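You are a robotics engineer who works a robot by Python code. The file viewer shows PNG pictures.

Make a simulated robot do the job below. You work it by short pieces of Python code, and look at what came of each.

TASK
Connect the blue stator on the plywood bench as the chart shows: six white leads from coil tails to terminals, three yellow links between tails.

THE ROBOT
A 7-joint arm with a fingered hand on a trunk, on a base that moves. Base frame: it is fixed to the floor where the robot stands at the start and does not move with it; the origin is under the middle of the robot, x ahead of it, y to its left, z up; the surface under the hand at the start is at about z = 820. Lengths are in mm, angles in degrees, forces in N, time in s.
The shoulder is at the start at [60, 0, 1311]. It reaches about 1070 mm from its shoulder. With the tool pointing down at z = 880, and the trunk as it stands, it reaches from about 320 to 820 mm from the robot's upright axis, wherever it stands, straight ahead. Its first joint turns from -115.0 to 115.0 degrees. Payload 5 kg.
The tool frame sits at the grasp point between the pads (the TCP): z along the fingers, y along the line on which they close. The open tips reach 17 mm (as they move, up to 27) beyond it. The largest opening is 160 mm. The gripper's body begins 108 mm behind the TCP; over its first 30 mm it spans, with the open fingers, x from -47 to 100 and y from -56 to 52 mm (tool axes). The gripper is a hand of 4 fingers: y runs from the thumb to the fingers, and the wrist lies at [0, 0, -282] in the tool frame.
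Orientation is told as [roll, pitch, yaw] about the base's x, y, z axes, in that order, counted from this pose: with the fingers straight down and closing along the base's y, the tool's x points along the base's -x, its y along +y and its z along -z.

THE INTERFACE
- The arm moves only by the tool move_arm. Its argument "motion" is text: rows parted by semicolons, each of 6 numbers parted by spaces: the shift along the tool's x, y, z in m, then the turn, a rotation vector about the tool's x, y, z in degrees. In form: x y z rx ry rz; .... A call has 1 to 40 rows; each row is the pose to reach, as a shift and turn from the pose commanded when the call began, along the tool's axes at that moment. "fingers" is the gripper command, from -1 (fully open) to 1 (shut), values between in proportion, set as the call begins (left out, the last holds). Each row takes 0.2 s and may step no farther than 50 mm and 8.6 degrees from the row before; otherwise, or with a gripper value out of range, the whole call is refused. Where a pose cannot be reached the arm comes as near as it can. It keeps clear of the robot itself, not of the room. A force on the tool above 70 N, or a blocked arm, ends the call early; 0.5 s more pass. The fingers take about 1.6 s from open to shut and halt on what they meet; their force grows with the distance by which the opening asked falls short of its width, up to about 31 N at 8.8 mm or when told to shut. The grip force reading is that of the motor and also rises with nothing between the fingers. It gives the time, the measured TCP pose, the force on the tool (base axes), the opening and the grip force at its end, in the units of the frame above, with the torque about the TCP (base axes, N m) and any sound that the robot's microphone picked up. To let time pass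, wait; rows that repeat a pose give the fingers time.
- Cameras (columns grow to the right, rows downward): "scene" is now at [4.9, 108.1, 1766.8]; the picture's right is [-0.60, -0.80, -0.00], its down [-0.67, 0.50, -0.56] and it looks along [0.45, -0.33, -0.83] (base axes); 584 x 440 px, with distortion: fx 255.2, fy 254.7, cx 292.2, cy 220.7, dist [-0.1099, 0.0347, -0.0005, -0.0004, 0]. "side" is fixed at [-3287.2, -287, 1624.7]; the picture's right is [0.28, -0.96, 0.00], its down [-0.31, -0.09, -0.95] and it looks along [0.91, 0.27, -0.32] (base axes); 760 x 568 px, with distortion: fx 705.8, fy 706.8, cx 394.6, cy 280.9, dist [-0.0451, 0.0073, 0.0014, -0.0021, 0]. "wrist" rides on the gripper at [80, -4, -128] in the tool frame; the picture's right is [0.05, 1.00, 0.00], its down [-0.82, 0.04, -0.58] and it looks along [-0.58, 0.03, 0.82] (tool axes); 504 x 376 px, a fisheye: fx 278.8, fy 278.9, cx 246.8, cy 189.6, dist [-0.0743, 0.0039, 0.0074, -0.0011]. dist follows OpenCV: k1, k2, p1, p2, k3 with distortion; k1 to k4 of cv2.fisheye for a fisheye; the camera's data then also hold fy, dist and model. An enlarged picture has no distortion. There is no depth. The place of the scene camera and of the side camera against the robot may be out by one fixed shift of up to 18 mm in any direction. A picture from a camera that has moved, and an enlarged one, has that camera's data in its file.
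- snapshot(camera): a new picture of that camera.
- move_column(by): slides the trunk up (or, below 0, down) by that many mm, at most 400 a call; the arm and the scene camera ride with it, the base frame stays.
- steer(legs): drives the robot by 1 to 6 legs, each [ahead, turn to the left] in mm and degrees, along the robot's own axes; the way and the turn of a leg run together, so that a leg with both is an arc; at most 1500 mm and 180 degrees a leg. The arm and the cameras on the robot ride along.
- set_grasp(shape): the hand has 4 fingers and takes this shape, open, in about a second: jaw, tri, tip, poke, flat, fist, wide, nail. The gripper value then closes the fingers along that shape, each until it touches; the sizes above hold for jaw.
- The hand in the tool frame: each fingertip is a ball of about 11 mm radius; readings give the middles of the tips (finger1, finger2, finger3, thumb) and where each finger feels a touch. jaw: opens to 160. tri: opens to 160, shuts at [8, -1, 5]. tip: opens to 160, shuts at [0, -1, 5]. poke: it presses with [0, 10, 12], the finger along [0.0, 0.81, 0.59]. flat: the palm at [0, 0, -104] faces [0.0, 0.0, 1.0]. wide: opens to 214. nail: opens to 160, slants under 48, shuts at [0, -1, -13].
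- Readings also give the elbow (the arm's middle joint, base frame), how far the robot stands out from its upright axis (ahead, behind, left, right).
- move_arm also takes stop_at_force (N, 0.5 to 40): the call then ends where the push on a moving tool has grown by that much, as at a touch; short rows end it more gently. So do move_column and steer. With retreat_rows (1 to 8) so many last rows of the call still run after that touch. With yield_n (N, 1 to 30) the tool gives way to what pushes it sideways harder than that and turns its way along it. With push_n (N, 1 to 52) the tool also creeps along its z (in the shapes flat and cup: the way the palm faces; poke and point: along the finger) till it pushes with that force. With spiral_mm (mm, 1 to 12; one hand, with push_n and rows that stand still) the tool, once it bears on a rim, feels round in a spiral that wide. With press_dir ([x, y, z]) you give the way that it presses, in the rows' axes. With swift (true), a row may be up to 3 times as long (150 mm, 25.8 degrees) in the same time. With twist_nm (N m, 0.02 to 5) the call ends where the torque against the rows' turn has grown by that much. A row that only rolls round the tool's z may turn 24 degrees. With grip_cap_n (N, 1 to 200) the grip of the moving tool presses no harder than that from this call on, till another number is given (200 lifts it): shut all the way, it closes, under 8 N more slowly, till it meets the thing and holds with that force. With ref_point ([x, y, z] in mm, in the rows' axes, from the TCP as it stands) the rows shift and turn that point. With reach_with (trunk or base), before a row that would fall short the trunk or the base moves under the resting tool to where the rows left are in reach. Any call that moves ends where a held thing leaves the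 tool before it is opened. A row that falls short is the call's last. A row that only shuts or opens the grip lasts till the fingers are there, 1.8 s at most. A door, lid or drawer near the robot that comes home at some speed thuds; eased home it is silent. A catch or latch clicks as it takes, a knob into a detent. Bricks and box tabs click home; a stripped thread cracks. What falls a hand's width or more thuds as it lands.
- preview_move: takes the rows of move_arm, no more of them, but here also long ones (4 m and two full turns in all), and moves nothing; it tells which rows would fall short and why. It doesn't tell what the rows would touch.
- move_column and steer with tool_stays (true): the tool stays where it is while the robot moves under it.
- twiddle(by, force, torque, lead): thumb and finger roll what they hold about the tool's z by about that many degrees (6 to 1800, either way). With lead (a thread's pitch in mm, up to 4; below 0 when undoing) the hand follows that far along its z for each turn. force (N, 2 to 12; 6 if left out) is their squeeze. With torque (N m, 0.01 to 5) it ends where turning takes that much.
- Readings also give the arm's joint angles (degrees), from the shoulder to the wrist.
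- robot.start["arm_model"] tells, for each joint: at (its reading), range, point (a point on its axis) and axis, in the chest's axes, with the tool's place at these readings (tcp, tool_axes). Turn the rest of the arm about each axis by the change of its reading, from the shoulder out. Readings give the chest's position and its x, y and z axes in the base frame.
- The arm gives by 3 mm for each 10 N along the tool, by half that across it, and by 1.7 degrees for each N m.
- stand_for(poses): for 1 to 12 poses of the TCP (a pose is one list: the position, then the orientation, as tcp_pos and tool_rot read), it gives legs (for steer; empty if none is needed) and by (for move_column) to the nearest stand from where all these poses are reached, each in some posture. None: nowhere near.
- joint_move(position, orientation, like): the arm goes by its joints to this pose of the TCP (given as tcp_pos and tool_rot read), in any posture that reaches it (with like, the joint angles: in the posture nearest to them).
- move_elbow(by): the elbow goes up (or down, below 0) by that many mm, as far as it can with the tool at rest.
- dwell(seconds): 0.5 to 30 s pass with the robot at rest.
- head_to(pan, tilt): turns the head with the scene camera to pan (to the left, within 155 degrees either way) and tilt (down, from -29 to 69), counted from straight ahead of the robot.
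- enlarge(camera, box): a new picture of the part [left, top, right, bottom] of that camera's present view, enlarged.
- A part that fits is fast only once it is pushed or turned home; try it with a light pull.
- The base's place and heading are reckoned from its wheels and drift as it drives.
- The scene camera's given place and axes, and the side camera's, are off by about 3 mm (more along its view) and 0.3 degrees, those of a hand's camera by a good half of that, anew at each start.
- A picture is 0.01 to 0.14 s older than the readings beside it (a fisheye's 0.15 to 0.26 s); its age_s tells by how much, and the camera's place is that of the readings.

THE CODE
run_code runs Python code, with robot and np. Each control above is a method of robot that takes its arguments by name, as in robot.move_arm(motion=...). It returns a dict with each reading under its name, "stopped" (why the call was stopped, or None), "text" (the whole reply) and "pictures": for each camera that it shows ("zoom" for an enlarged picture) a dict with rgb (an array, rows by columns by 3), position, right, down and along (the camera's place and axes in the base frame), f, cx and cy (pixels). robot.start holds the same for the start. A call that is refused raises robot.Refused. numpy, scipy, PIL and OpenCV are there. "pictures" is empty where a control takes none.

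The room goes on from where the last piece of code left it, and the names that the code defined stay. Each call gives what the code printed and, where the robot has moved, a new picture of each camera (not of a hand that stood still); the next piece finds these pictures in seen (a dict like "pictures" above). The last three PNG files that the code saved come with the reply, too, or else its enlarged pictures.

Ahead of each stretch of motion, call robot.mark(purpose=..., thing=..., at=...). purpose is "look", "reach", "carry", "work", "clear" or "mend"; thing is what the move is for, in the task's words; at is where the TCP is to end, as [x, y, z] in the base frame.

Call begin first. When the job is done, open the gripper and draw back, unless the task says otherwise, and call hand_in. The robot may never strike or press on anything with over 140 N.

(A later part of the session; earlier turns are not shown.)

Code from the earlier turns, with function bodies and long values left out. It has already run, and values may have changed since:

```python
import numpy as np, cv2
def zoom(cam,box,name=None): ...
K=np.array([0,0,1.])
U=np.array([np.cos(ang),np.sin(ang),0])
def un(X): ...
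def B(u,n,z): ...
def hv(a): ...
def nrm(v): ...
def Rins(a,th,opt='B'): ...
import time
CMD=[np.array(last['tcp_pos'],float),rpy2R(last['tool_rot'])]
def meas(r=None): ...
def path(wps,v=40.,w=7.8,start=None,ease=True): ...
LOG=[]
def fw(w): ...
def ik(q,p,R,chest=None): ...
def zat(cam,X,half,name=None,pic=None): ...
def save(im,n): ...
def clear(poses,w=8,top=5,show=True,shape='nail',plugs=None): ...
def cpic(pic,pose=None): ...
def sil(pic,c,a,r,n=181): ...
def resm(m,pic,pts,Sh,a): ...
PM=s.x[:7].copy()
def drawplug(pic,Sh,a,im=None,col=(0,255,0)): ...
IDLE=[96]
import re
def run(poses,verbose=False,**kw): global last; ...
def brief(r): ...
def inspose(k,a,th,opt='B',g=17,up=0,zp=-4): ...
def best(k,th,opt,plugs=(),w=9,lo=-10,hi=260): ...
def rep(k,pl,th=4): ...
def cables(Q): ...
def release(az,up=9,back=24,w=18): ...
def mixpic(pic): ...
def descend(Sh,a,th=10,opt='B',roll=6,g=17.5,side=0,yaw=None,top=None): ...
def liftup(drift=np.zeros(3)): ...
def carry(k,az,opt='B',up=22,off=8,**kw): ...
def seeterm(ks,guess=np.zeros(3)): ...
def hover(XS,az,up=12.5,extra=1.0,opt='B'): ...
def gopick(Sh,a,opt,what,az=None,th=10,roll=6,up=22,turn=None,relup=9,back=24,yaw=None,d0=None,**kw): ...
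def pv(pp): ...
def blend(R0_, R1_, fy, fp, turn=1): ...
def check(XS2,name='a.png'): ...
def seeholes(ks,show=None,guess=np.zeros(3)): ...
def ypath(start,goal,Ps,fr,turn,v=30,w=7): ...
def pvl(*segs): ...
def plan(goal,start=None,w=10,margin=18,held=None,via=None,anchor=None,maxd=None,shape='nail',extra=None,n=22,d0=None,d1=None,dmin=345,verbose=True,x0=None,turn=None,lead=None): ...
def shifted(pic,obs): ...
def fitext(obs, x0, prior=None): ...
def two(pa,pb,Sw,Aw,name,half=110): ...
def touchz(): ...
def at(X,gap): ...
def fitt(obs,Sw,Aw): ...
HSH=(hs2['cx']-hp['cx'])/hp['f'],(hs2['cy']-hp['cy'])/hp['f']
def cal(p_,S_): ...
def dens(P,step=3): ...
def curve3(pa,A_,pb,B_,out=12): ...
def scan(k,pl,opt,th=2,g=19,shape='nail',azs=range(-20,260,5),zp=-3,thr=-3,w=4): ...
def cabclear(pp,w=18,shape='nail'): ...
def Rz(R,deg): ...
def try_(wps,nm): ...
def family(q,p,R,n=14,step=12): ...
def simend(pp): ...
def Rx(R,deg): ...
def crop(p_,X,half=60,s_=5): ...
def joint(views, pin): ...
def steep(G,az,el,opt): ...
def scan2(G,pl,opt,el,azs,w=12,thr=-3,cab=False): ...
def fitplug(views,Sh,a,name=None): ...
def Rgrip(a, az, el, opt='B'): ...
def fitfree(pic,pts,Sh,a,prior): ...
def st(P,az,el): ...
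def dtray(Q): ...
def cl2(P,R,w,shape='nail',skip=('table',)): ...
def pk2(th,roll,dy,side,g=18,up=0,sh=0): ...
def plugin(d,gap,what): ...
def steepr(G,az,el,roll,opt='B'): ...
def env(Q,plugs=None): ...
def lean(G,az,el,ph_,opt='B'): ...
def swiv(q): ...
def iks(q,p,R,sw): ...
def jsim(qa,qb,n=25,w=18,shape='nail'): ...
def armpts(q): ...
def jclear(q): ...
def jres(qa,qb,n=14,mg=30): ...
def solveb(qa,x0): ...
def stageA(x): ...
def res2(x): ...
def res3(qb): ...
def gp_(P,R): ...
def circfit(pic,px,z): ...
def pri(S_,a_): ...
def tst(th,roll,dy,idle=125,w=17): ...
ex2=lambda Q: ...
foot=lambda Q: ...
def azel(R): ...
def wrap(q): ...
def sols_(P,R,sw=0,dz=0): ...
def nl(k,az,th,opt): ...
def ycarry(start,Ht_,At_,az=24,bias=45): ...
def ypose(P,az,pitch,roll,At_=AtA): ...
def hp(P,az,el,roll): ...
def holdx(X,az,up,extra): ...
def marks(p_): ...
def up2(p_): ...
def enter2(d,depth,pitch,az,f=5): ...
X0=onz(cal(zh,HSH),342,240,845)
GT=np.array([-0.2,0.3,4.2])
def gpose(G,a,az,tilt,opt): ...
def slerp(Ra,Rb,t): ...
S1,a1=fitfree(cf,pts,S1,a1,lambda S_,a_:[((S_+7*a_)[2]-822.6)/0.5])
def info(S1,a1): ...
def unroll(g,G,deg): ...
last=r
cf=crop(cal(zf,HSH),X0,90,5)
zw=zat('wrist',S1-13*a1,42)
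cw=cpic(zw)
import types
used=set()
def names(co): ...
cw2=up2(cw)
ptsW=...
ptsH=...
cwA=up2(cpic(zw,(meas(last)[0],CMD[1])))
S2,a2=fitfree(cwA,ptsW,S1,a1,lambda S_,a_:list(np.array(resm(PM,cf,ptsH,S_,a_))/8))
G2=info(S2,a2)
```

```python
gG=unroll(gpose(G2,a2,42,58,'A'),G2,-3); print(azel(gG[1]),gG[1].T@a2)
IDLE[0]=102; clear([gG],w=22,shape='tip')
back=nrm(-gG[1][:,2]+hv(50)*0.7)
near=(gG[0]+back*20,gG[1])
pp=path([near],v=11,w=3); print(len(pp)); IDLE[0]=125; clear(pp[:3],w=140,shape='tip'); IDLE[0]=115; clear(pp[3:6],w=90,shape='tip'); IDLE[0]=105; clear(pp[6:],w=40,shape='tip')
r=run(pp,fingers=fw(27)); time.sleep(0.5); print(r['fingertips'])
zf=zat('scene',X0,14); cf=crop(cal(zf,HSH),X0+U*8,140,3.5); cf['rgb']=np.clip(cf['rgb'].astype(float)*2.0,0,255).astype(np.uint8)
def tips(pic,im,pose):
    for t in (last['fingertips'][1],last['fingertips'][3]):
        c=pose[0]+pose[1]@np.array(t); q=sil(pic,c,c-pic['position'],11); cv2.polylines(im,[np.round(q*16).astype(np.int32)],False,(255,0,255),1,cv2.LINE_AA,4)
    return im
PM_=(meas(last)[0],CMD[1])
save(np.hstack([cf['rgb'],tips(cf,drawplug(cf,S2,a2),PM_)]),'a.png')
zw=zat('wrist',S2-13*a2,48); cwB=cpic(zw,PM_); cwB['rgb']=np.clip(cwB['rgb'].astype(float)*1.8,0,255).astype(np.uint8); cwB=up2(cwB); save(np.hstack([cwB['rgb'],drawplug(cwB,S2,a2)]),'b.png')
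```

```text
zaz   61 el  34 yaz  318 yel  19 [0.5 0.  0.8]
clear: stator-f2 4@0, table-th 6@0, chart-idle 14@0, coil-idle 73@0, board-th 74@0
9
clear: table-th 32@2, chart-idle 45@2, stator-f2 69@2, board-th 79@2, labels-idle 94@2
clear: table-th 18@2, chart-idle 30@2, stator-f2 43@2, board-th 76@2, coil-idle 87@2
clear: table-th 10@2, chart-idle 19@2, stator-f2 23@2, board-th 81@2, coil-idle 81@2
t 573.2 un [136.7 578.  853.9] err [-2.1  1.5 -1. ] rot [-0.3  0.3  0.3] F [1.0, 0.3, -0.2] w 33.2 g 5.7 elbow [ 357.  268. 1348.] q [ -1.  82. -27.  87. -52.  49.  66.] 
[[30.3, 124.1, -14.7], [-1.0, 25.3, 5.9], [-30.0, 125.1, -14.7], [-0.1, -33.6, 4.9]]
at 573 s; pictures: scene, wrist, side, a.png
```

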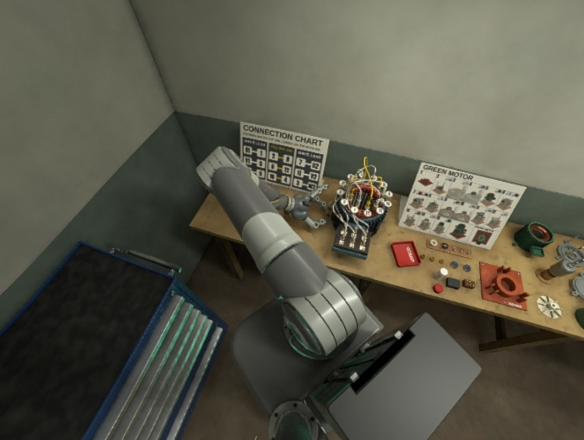

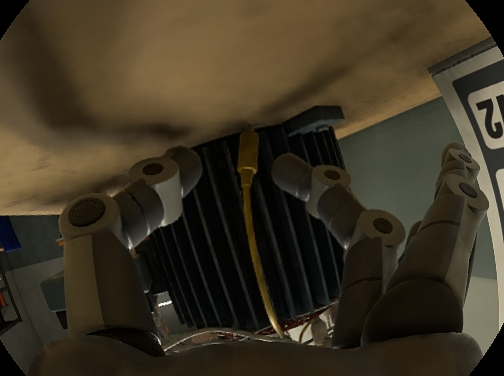

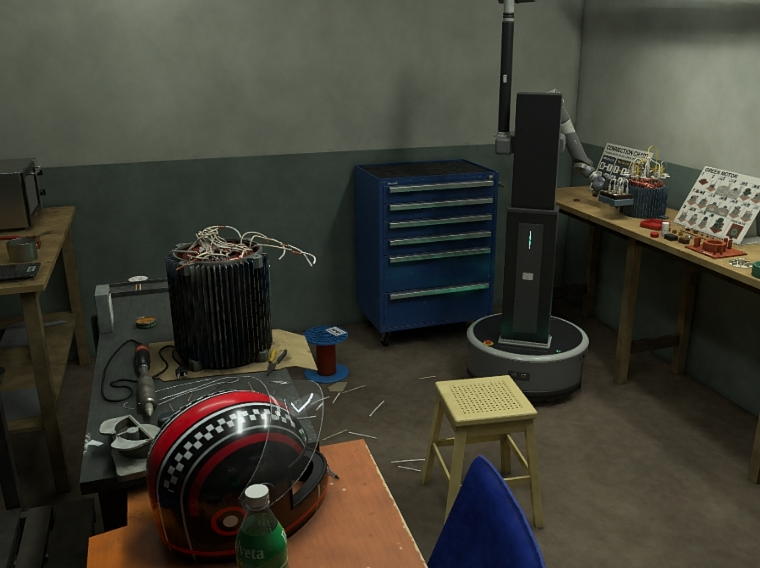

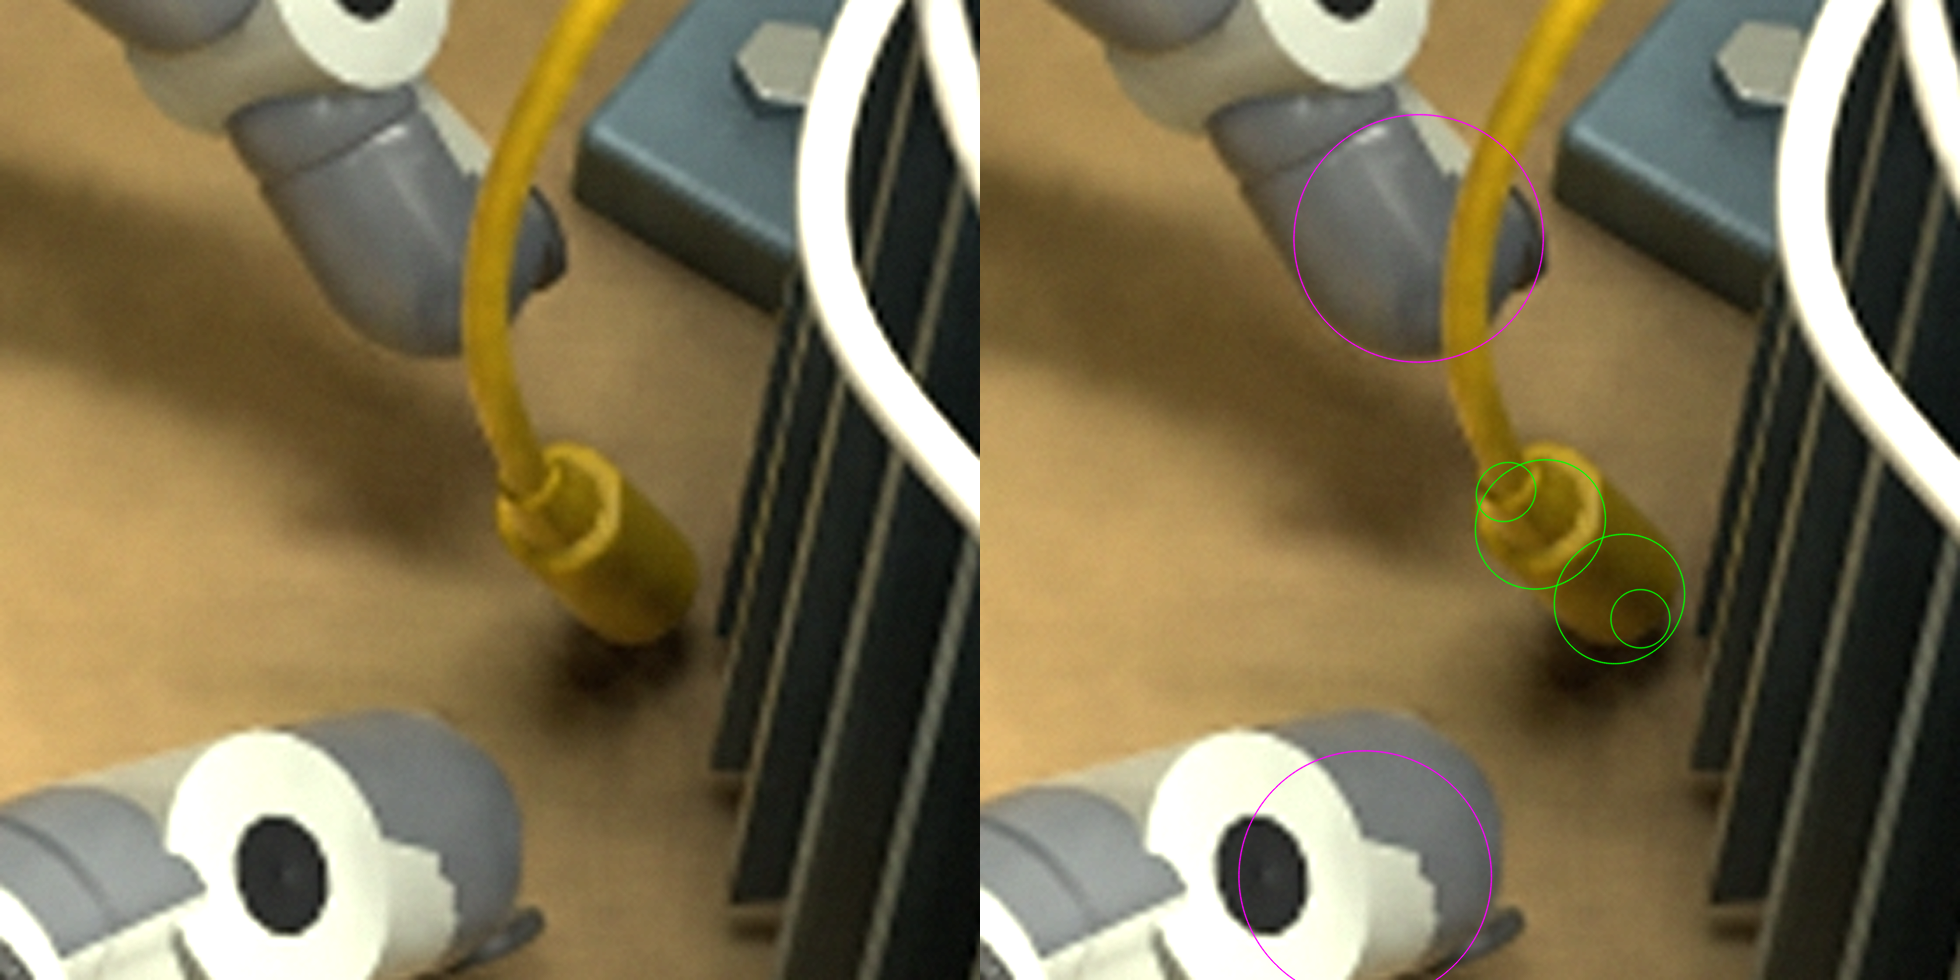

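```python
rs=robot.snapshot(camera='wrist'); print([k for k in rs.keys()]); print(rs['text'][:600])
zw=zat('wrist',S2-13*a2,44); print(zw['rgb'].shape)
cwB=cpic(zw,PM_); cwB['rgb']=np.clip(cwB['rgb'].astype(float)*1.8,0,255).astype(np.uint8); cwB=up2(cwB); save(cwB['rgb'],'b.png'); save(drawplug(cwB,S2,a2),'c.png')
```

```text
['stopped', 'text', 'taken', 'pictures']
taken
(504, 504, 3)
at 573 s; pictures: b.png, c.png
```

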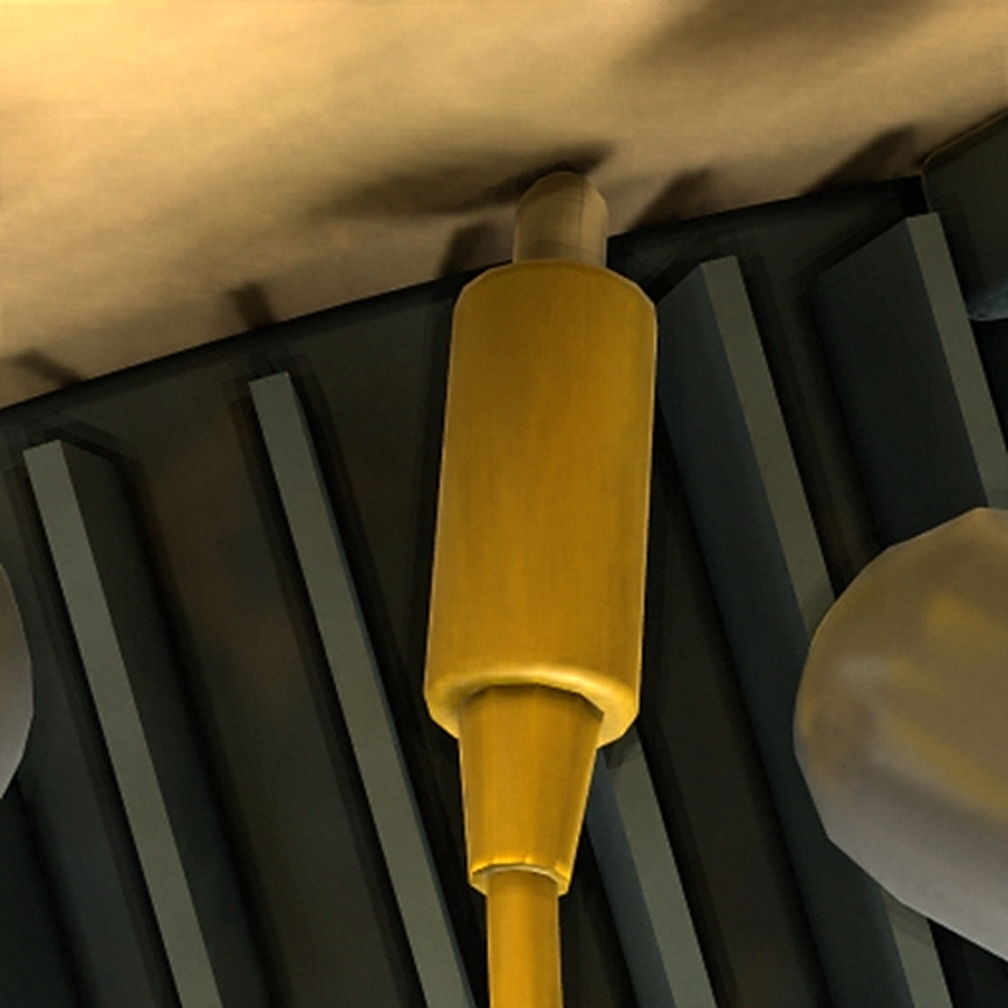

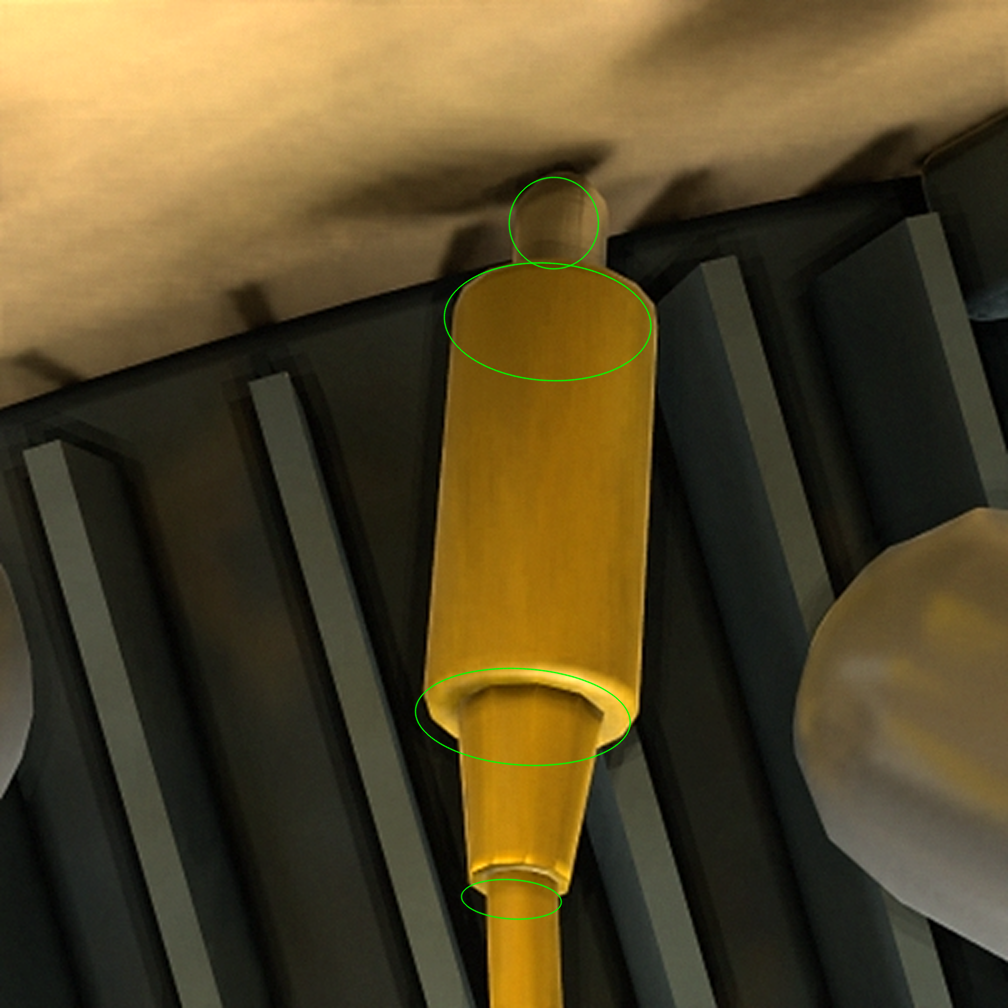

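```python
for poses,kw,t in LOG:
    if 'shape: tip' in t and 'fingers' in kw:
        g_=lambda k:(re.search(k+r': (.*)',t) or [0,''])[1]
        print(round((1-kw['fingers'])*80,1),len(poses),g_('width'),g_('grip_force'),g_('fingertips'),g_('touch'))
print(last['text'])
```

```text
22.0 9 38.6 0.0 [[29.8, 120.9, -11.0], [-0.1, 23.5, 6.3], [-30.2, 121.2, -11.4], [-0.3, -38.2, 4.3]] 
15.0 4 14.3 0.1 [[29.2, 124.1, -15.3], [0.6, 17.0, 6.6], [-30.1, 123.9, -15.4], [-0.4, -20.0, 4.0]] 
21.0 5 20.1 0.0 [[29.2, 124.1, -15.3], [0.3, 21.5, 5.6], [-30.1, 123.9, -15.4], [-0.6, -22.6, 4.2]] 
17.5 10 17.6 0.1 [[30.1, 124.2, -14.2], [-0.3, 18.9, 6.5], [-30.0, 124.0, -14.3], [0.3, -20.7, 4.8]] [-, -, -, [8.0, -24.0, 18.9]]
0 1 0.0 4.7 [[29.7, 119.1, -9.9], [0.5, 5.7, 5.3], [-30.2, 119.1, -10.3], [-0.6, -9.1, 3.6]] [-, [3.4, 3.4, 14.4], -, [3.4, -5.0, 10.5]]
20.0 5 19.5 0.1 [[29.7, 125.1, -14.9], [0.2, 20.2, 6.5], [-29.9, 124.8, -14.6], [0.1, -23.1, 4.5]] 
34.0 8 50.4 0.0 [[30.2, 124.2, -14.8], [-0.5, 29.6, 7.0], [-29.9, 125.4, -14.8], [0.4, -44.3, 3.4]] 
0 3 8.2 12.0 [[30.5, 104.2, 1.2], [-0.2, 15.3, 5.8], [-29.7, 103.9, -0.5], [0.1, -15.0, 3.8]] [-, [-0.7, 6.8, 4.7], -, [-0.8, -5.0, 3.9]]
0 14 7.8 20.4 [[30.3, 105.6, 1.4], [-0.2, 15.3, 5.8], [-30.3, 95.6, 4.8], [0.2, -14.1, 4.3]] [-, [-0.4, 6.9, 5.5], -, [-0.1, -4.9, 3.9]]
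22.0 6 22.6 0.0 [[30.2, 121.8, -12.1], [-0.4, 21.2, 6.4], [-30.3, 122.1, -12.4], [0.1, -23.0, 4.1]] 
26.0 10 29.3 3.9 [[29.8, 124.5, -14.4], [-0.2, 22.3, 5.7], [-29.9, 124.3, -15.2], [0.0, -28.6, 4.0]] 
22.0 10 22.3 0.1 [[29.8, 124.5, -14.4], [-0.2, 22.3, 5.7], [-30.1, 121.2, -12.6], [0.4, -24.4, 4.1]] [-, [6.5, 19.1, 19.4], -, -]
0 2 7.1 12.0 [[29.9, 118.6, -9.8], [-0.3, 14.5, 6.4], [-29.9, 114.3, -6.6], [0.2, -13.6, 4.0]] [-, [3.3, 9.9, 10.6], -, [1.4, -4.2, 8.1]]
0 9 6.1 4.8 [[30.4, 98.5, 3.5], [-0.3, 14.5, 6.4], [-29.8, 101.2, 2.0], [-0.1, -14.2, 4.3]] [-, [2.7, 7.6, 7.7], -, [1.5, -4.1, 7.5]]
0 19 5.8 9.2 [[29.5, 94.9, 4.6], [-0.3, 14.5, 6.4], [-30.7, 95.4, 4.5], [-0.6, -13.1, 4.2]] [-, [2.9, 9.1, 8.6], -, [1.5, -3.7, 8.3]]
19.0 5 21.2 0.0 [[29.8, 125.1, -15.5], [-0.1, 19.9, 7.2], [-29.6, 122.8, -12.7], [0.5, -25.0, 5.0]] 
0 2 5.9 13.7 [[30.3, 107.8, -2.6], [-0.3, 15.1, 5.6], [-30.0, 108.6, -2.2], [0.3, -15.2, 4.1]] [-, [-0.1, 7.3, 5.6], -, [-0.7, -4.5, 5.2]]
0 3 5.6 19.3 [[29.7, 95.8, 4.0], [-0.2, 13.8, 6.0], [-30.4, 105.3, -0.3], [-0.4, -14.3, 4.1]] [-, [-0.2, 7.2, 4.2], -, [-1.4, -4.7, 4.9]]
17.0 12 17.2 0.0 [[30.0, 125.3, -15.7], [0.1, 19.2, 6.4], [-30.2, 124.8, -14.8], [0.8, -20.7, 3.8]] 
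27.0 9 33.2 5.7 [[30.3, 124.1, -14.7], [-1.0, 25.3, 5.9], [-30.0, 125.1, -14.7], [-0.1, -33.6, 4.9]] 
time: 573.2
tcp_pos: [444.2, -394.3, 853.9]
tool_rot: [29.9, -50.1, -155.5]
contact_force: [1.0, 0.3, -0.2]
torque: [0.01, 0.01, -0.01]
width: 33.2
grip_force: 5.7
shape: tip
fingertips: [[30.3, 124.1, -14.7], [-1.0, 25.3, 5.9], [-30.0, 125.1, -14.7], [-0.1, -33.6, 4.9]]
joint angles: [-0.6, 82.5, -26.7, 86.9, -52.0, 48.7, 66.3]
elbow: [446.4, -13.6, 1348.1]
joints allow a turn about the tool's z of: [160.0, -240.0]
trunk travel left (down, up): [-943.0, 47.0]
robot x, y, heading: [-1.0, 2.5, -0.1]
stands out: [616.0, 302.0, 345.0, 483.0]
chest position: [0.2, 0.0, 1334.8]
chest axes: [[1.0, 0.0, 0.0], [0.0, 1.0, -0.0001], [0.0, 0.0001, 1.0]]
head pan, tilt: [-36.7, 56.2]
at 573 s; pictures: none, as the robot has not moved
```

```python
ptsB={'front':[(454,310),(480,275),(545,259),(615,272),(657,318)],'rear':[(425,698),(440,729),(610,743),(639,712),(530,661)],'cone':[(469,882),(515,865),(570,885)],'tip':[(514,215),(563,171),(609,215)]}
S3,a3=fitfree(cwB,ptsB,S2,a2,lambda S_,a_:list(np.array(resm(PM,cwA,ptsW,S_,a_))/2.5)+list(np.array(resm(PM,cf0,ptsH,S_,a_))/14) if 'cf0' in globals() else list(np.array(resm(PM,cwA,ptsW,S_,a_))/2.5)+list((S_-S2)/1.0))
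G3=info(S3,a3)
tgt=G3-CMD[1]@GT; dd=tgt-meas(last)[0]; print(un(dd),CMD[1].T@a3)
gF=(CMD[0]+dd,CMD[1]); IDLE[0]=125; clear([(tgt,CMD[1])],w=21,shape='tip')
pp=path([gF],v=4.5,w=2); print(len(pp))
r=run(pp,fingers=fw(21),stop_at_force=5); time.sleep(0.5); print(r['fingertips'])
PM_=(meas(last)[0],CMD[1]); print('plug axis point in tool',CMD[1].T@(G3-PM_[0]))
zf=zat('scene',X0,14); cf=crop(cal(zf,HSH),X0+U*4,120,3.5); cf['rgb']=np.clip(cf['rgb'].astype(float)*2.0,0,255).astype(np.uint8)
save(np.hstack([cf['rgb'],tips(cf,drawplug(cf,S3,a3),PM_)]),'a.png')
zw=zoom('wrist',[200,125,296,221]); cwC=cpic(zw,PM_); cwC['rgb']=np.clip(cwC['rgb'].astype(float)*1.8,0,255).astype(np.uint8); save(np.hstack([cwC['rgb'],tips(cwC,drawplug(cwC,S3,a3),PM_)]),'b.png')
```

```text
shoulder [110.9 593.9 827.9] axis [-28.8  39.8 -87.1] rms 1.7
[116.7 586.  845.4] r 123.9 lean 29 to az 89
[-16.8   6.2  -6.4] [0.5 0.  0.8]
clear: stator-f2 2@0, table-th 6@0, chart-idle 14@0, board-th 74@0, coil-idle 76@0
6
t 574.9 un [121.9 584.3 846.9] err [-0.1  1.6 -1.6] rot [-0.3  0.3  0.3] F [0.3, -0.6, -0.5] w 22.3 g 0.0 elbow [ 352.  280. 1345.] q [  1.  83. -27.  87. -54.  48.  68.] 
[[30.3, 125.5, -15.2], [0.4, 20.9, 6.1], [-30.5, 118.9, -10.2], [-0.5, -23.6, 4.1]]
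plug axis point in tool [-1.9 -0.1  5.3]
at 575 s; pictures: scene, wrist, side, a.png, b.png
```

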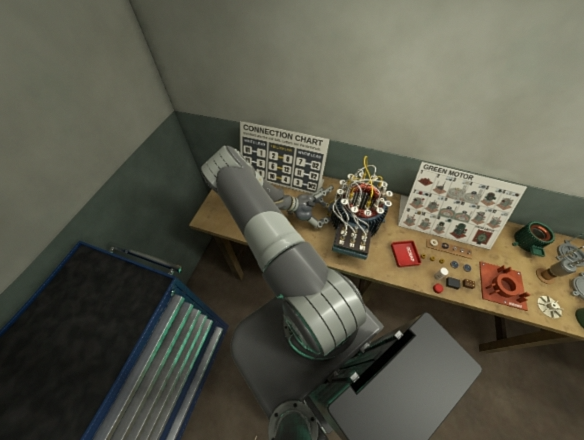

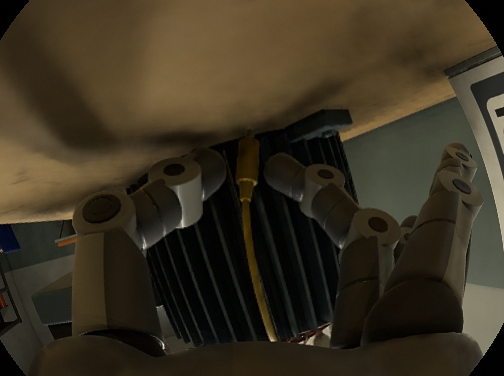

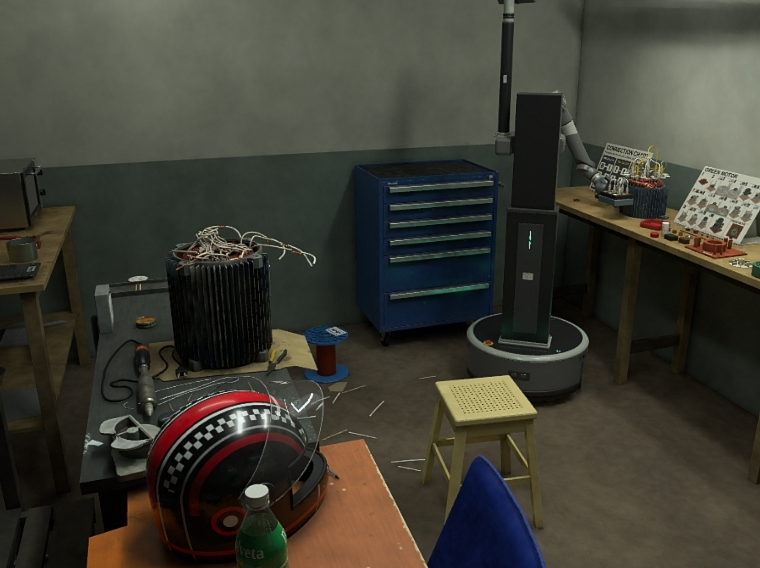

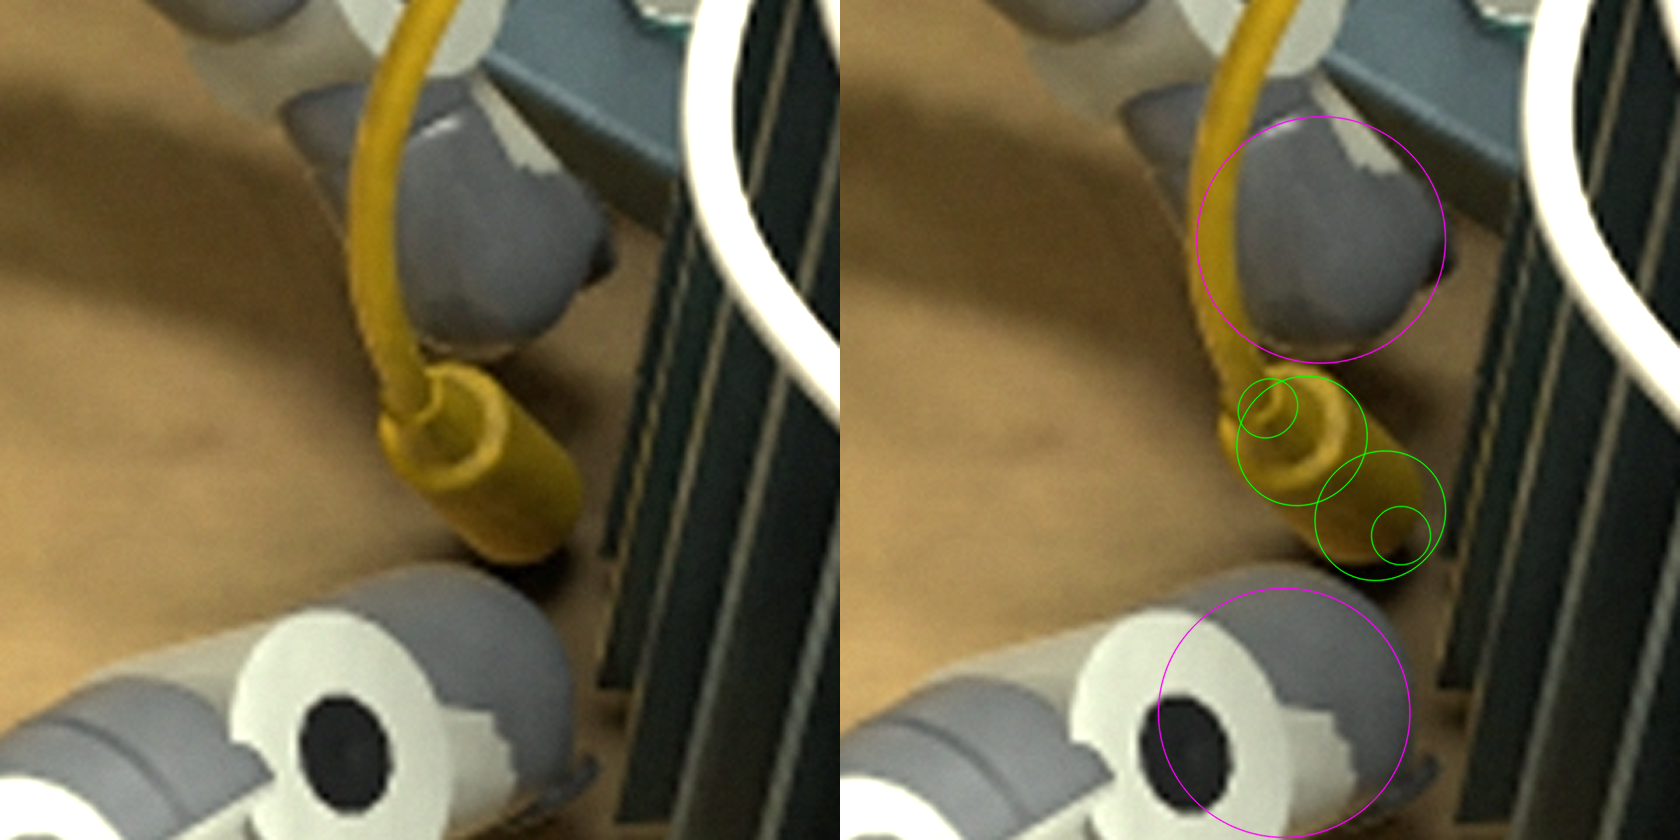

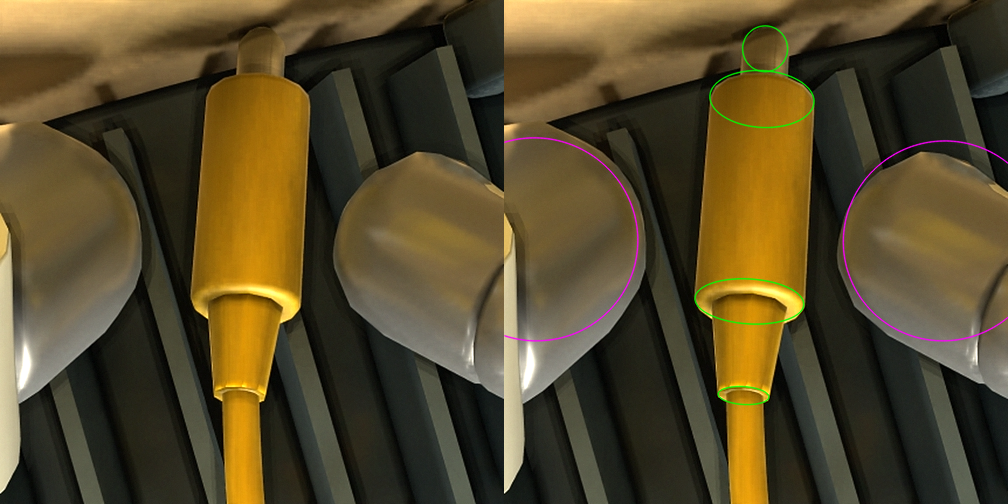

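```python
print([(len(p_),kw) for p_,kw,t in LOG if 'grip_cap_n' in kw][-8:])
print([(len(p_),kw) for p_,kw,t in LOG if kw.get('fingers')==1][-6:])
```

```text
[(22, {'fingers': 1, 'grip_cap_n': 20}), (3, {'fingers': 1, 'grip_cap_n': 8, 'push_n': 3, 'press_dir': [0.1384, -0.1045, 0.9848]}), (6, {'fingers': 1, 'grip_cap_n': 20}), (29, {'fingers': 1, 'grip_cap_n': 20}), (3, {'fingers': 1, 'grip_cap_n': 8, 'push_n': 3, 'press_dir': [-0.1389, -0.061, 0.9884]}), (6, {'fingers': 1, 'grip_cap_n': 20}), (5, {'fingers': 0.99625, 'grip_cap_n': 22}), (24, {'fingers': 1, 'grip_cap_n': 20})]
[(3, {'fingers': 1, 'grip_cap_n': 8, 'push_n': 3, 'press_dir': [0.1384, -0.1045, 0.9848]}), (6, {'fingers': 1, 'grip_cap_n': 20}), (29, {'fingers': 1, 'grip_cap_n': 20}), (3, {'fingers': 1, 'grip_cap_n': 8, 'push_n': 3, 'press_dir': [-0.1389, -0.061, 0.9884]}), (6, {'fingers': 1, 'grip_cap_n': 20}), (24, {'fingers': 1, 'grip_cap_n': 20})]
at 575 s; pictures: none, as the robot has not moved
```

```python
print([(len(p_),kw,re.search(r'grip_force: (.*)',t)[1]) for p_,kw,t in LOG if 'shape: tip' in t and kw.get('fingers',0)>0.99])
r=run([(CMD[0].copy(),CMD[1])]*2,fingers=1,grip_cap_n=12); time.sleep(0.4); print(r['fingertips'])
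zw=zoom('wrist',[200,125,296,221]); PM_=(meas(last)[0],CMD[1]); cwC=cpic(zw,PM_); cwC['rgb']=np.clip(cwC['rgb'].astype(float)*1.8,0,255).astype(np.uint8); save(np.hstack([cwC['rgb'],drawplug(cwC,S3,a3)]),'b.png')
zf=zat('scene',X0,14); cf=crop(cal(zf,HSH),X0+U*4,120,3.5); cf['rgb']=np.clip(cf['rgb'].astype(float)*2.0,0,255).astype(np.uint8); save(cf['rgb'],'a.png')
```

```text
[(1, {'fingers': 1, 'grip_cap_n': 20}, '4.7'), (3, {'fingers': 1, 'grip_cap_n': 12}, '12.0'), (14, {'fingers': 1, 'grip_cap_n': 20}, '20.4'), (2, {'fingers': 1, 'grip_cap_n': 12}, '12.0'), (9, {'fingers': 1, 'grip_cap_n': 12}, '4.8'), (19, {'fingers': 1, 'grip_cap_n': 20}, '9.2'), (2, {'fingers': 1, 'grip_cap_n': 14}, '13.7'), (3, {'fingers': 1, 'grip_cap_n': 20}, '19.3')]
t 576.2 un [121.8 584.3 846.8] err [-0.2  1.5 -1.7] rot [-0.2  0.2  0.3] F [-0.3, -0.3, -0.6] w 8.9 g 11.8 elbow [ 352.  280. 1345.] q [  1.  83. -27.  87. -54.  48.  68.] 
    ['mean force: [0.12, 0.03, -0.02]', 'touch: [-, [-1.0, 4.7, 6.4], -, [-2.1, -6.9, 3.2]]']
[[29.9, 115.8, -8.5], [0.0, 12.7, 6.4], [-29.9, 110.6, -3.9], [-0.8, -17.2, 2.5]]
at 576 s; pictures: scene, wrist, side, b.png, a.png
```

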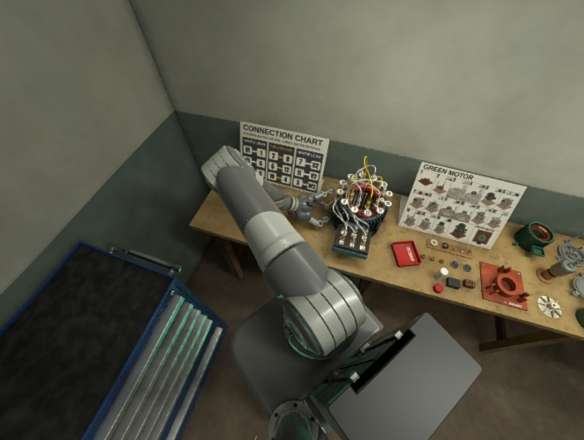

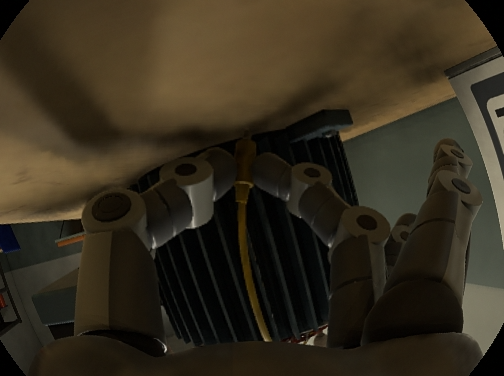

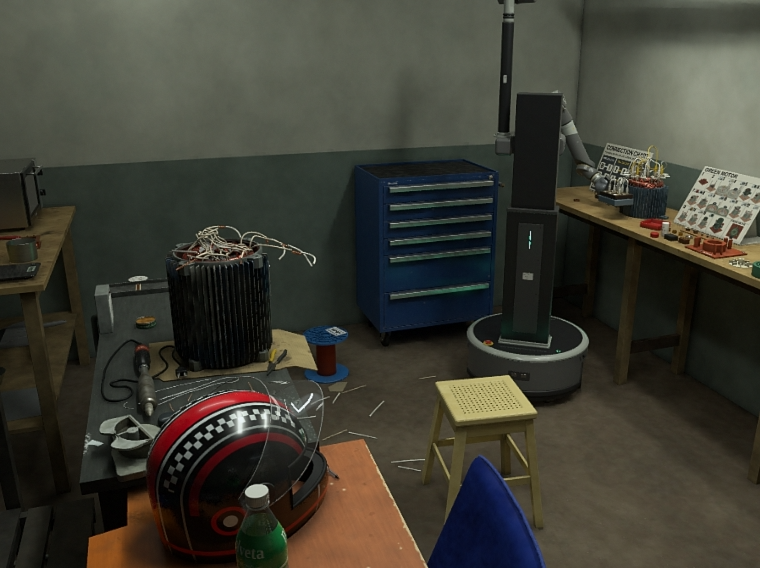

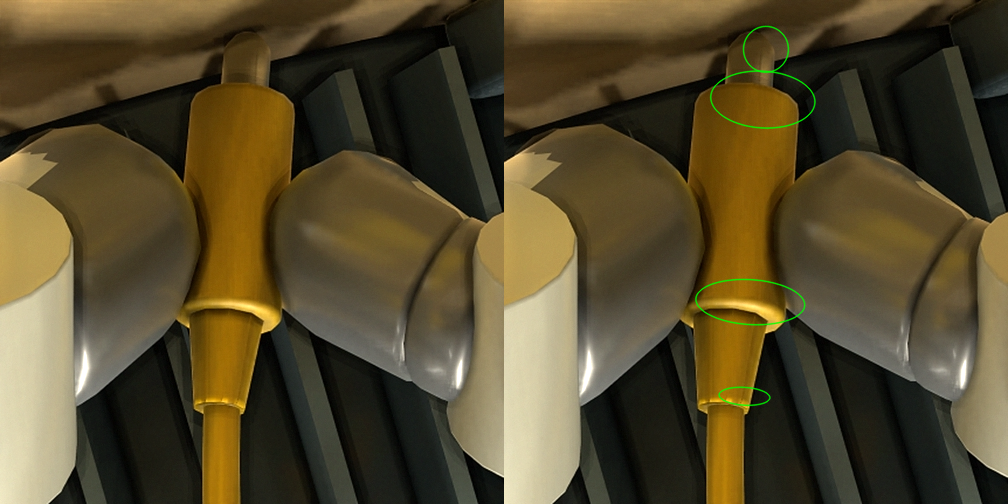

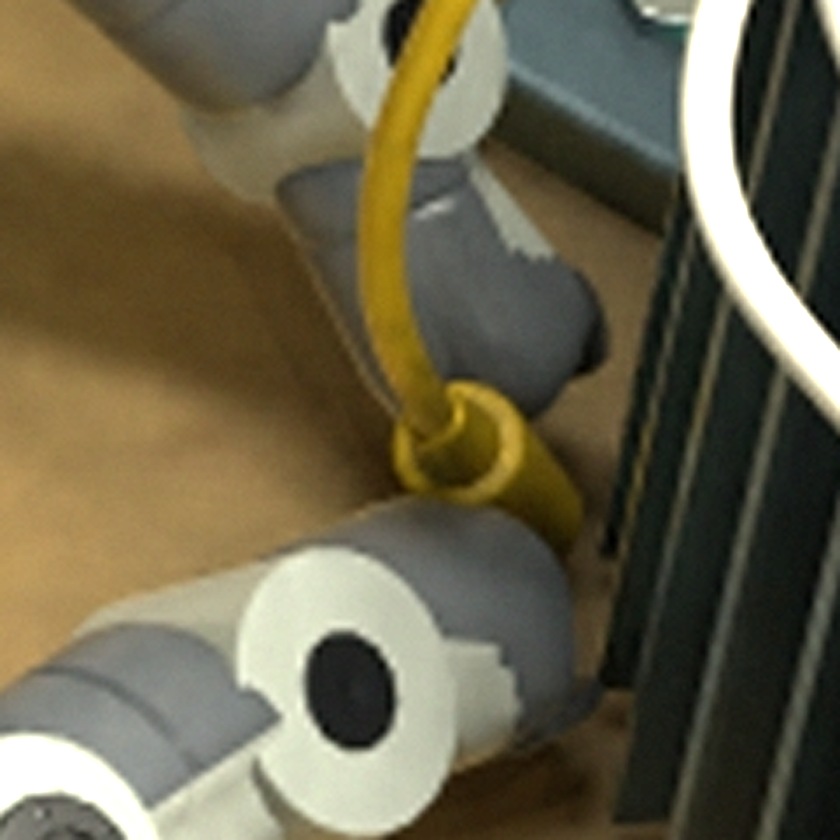

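```python
Ht=CMD[1].T@(S3-meas(last)[0])+np.array([0,-1.5,-0.5]); At=CMD[1].T@a3; print(Ht,At)
def gp(P,az,tilt=58): R=Rins(az,tilt,'A'); return (B(*P)-R@GT,R)
p0,Ra=CMD[0].copy(),CMD[1]
W=[(p0+hv(50)*7+K*9,Ra),(p0+hv(50)*26+K*50,slerp(Ra,gp((0,0,0),42)[1],0.2)),(B(172,592,975),slerp(Ra,gp((0,0,0),38)[1],0.6)),gp((178,622,1055),30),gp((160,630,1115),22)]
pp=path(W,v=24,w=4); IDLE[0]=100; print(len(pp)); clear(pp[1:],w=10,shape='tip'); print(cabclear(pp,10,'tip'))
AZ=290
W2=[gp((110,622,1195),0),gp((30,606,1208),-32),gp((-45,596,1170),-58),gp((-72,593,1110),-68),gp((-74,593,1069),-70)]
pp2=path(W2,v=26,w=7,start=pp[-1]); print(len(pp2)); clear(pp2,w=10,shape='tip'); print(cabclear(pp2,10,'tip')); print(pvl(pp,pp2,[gp((-74,593,1036),-70)]))
q=np.array(last['joint angles'])
for i,(p_,R_) in enumerate(pp+pp2):
    q,er=ik(q,p_,R_)
    if i%4==0 or i==len(pp+pp2)-1: print(q.round())
```

```text
[ 8.7 -0.9 21.7] [0.5 0.  0.8]
14
clear: chart-idle 17@8, stator-f2 21@0, table-th 38@0, labels-th 59@6, coil-idle 66@1
-5f2 -4f2 -3f2 -2f2 4th 12th 26th 39th 53th 61f2 67f2 72f2 76th 78th
18
clear: plug9-th 21@17, plug11-th 22@17, tails-f2 32@17, labels-f2 34@17, plug8-th 39@17
75id 58id 49id 48id 46id 33id 34id 45f2 48f2 54f2 51th 47th 41th 32th 22th 5th -8th -15th
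every row is in reach
[  1.  82. -26.  87. -54.  48.  67.]
[  8.  65. -20.  91. -50.  53.  48.]
[ 19.  57. -14.  81. -43.  71.  24.]
[ 24.  54. -15.  71. -42.  89.  13.]
[ 27.  52. -18.  65. -43. 104.  10.]
[ 35.  53. -23.  59. -41. 121.  13.]
[ 45.  56. -27.  56. -35. 128.  21.]
[ 53.  62. -29.  56. -22. 123.  35.]
[ 54.  67. -29.  56. -15. 117.  40.]
at 576 s; pictures: scene, wrist, side
```

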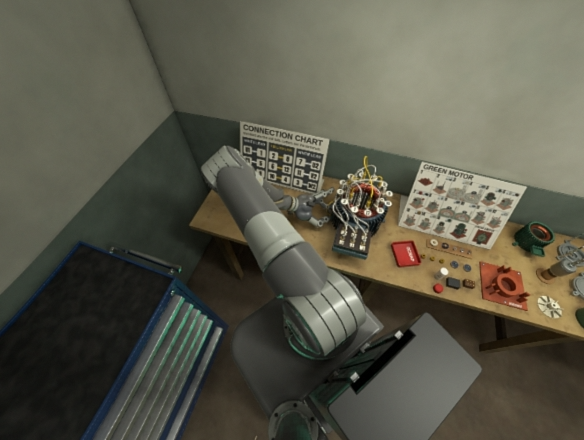

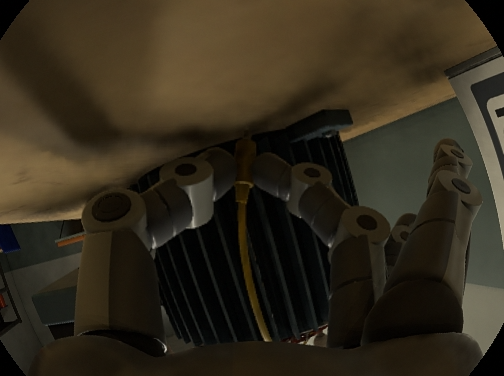

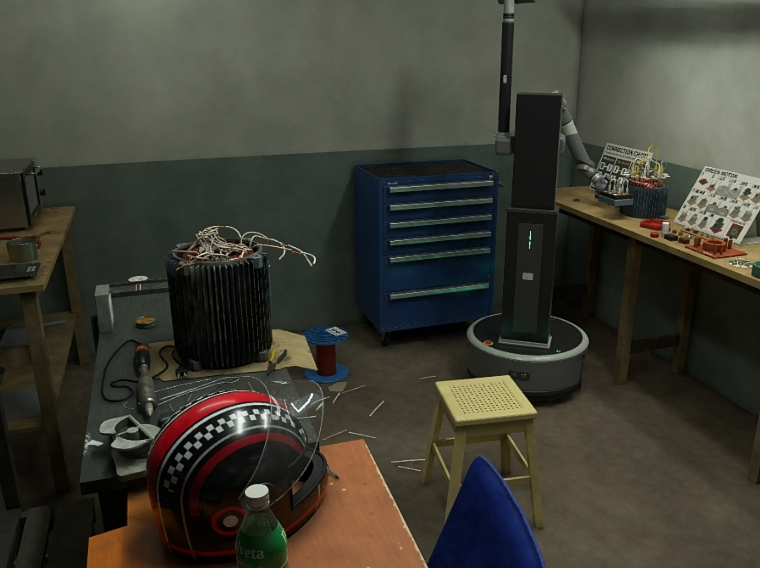

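```python
W[3]=gp((176,617,1055),30)
pp=path(W,v=22,w=4); clear(pp[1:],w=10,shape='tip')
robot.mark(purpose='carry',thing='yellow link free plug to tail 10',at=[float(x) for x in gp((-74,593,1069),-70)[0]])
r=run(pp,fingers=1,grip_cap_n=20); time.sleep(0.6); print(r['fingertips'])
zh=zat('scene',B(90,610,1060),45,'a.png'); zs=zat('side',B(90,610,1070),32,'b.png'); zp=zoom('wrist',[200,125,296,221],'c.png')
```

```text
clear: stator-f2 20@0, chart-idle 22@9, table-th 35@0, labels-th 58@7, coil-idle 66@1
t 579.8 un [ 164.1  631.6 1117.6] err [ 1.7  1.3 -0.9] rot [-0.2  0.5  0.3] F [-0.8, -0.9, -0.5] w 8.7 g 20.0 elbow [ 215.  323. 1533.] q [ 23.  54. -16.  71. -41.  90.  12.] 
    ['touch: [-, [-0.6, 4.9, 5.3], -, [-1.6, -7.0, 4.1]]']
[[30.1, 95.7, 4.9], [0.0, 12.7, 6.4], [-30.2, 94.1, 4.5], [0.6, -15.9, 3.2]]
at 580 s; pictures: scene, wrist, side, a.png, b.png, c.png
```

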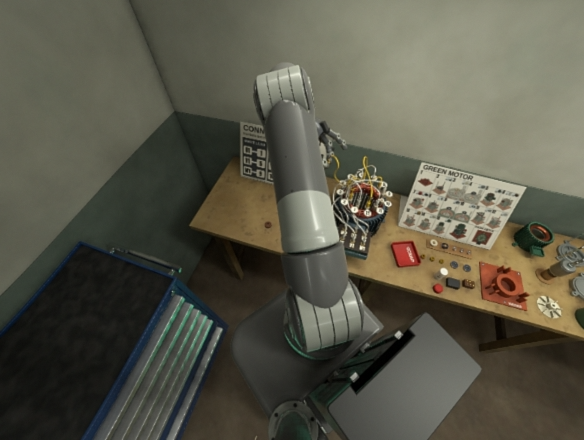

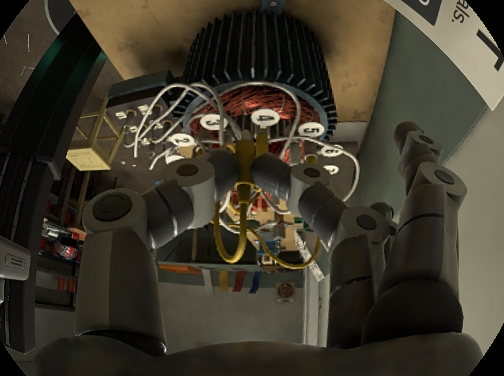

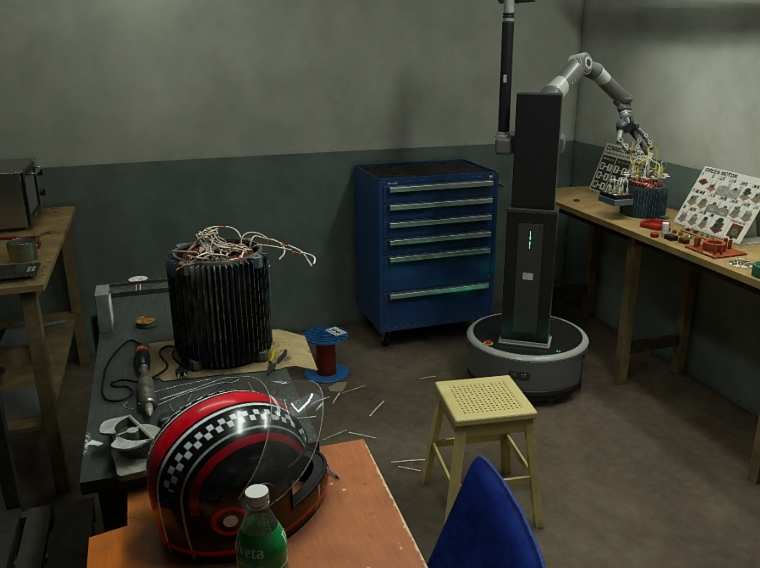

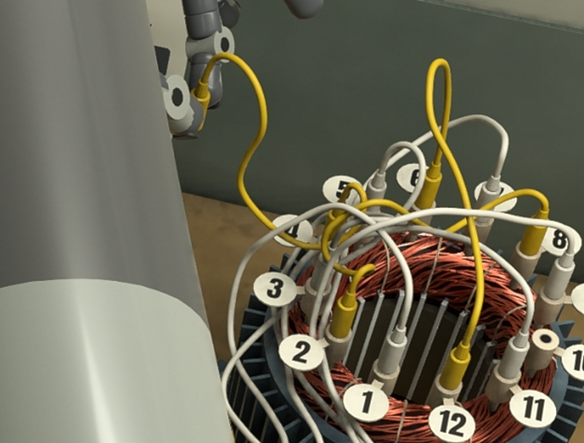

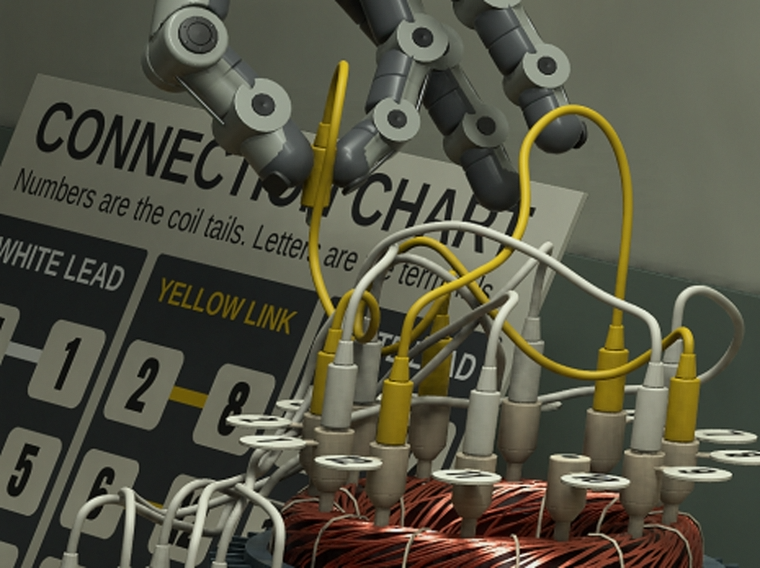

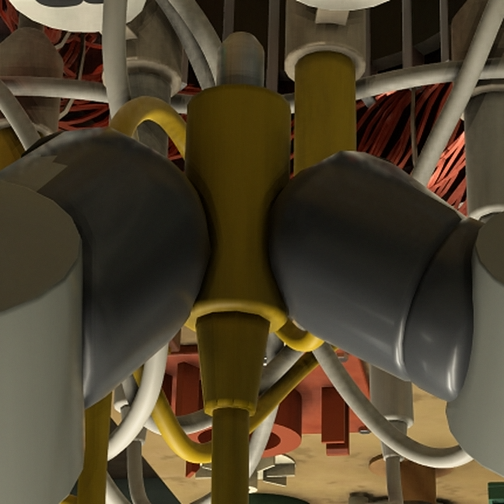

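```python
print(un(CMD[0]),last['time'])
zh2=zat('scene',B(90,615,1070),26); save(cv2.resize(zh2['rgb'],None,fx=1.8,fy=1.8,interpolation=cv2.INTER_CUBIC),'a.png')
zs2=zat('side',B(85,615,1075),16,'b.png')
zw=zoom('wrist',[170,85,330,285]); save(cv2.resize(np.clip(zw['rgb'].astype(float)*1.3,0,255).astype(np.uint8),None,fx=1.8,fy=1.8,interpolation=cv2.INTER_CUBIC),'c.png')
```

```text
[ 162.4  630.3 1118.5] 579.8
at 580 s; pictures: a.png, b.png, c.png
```

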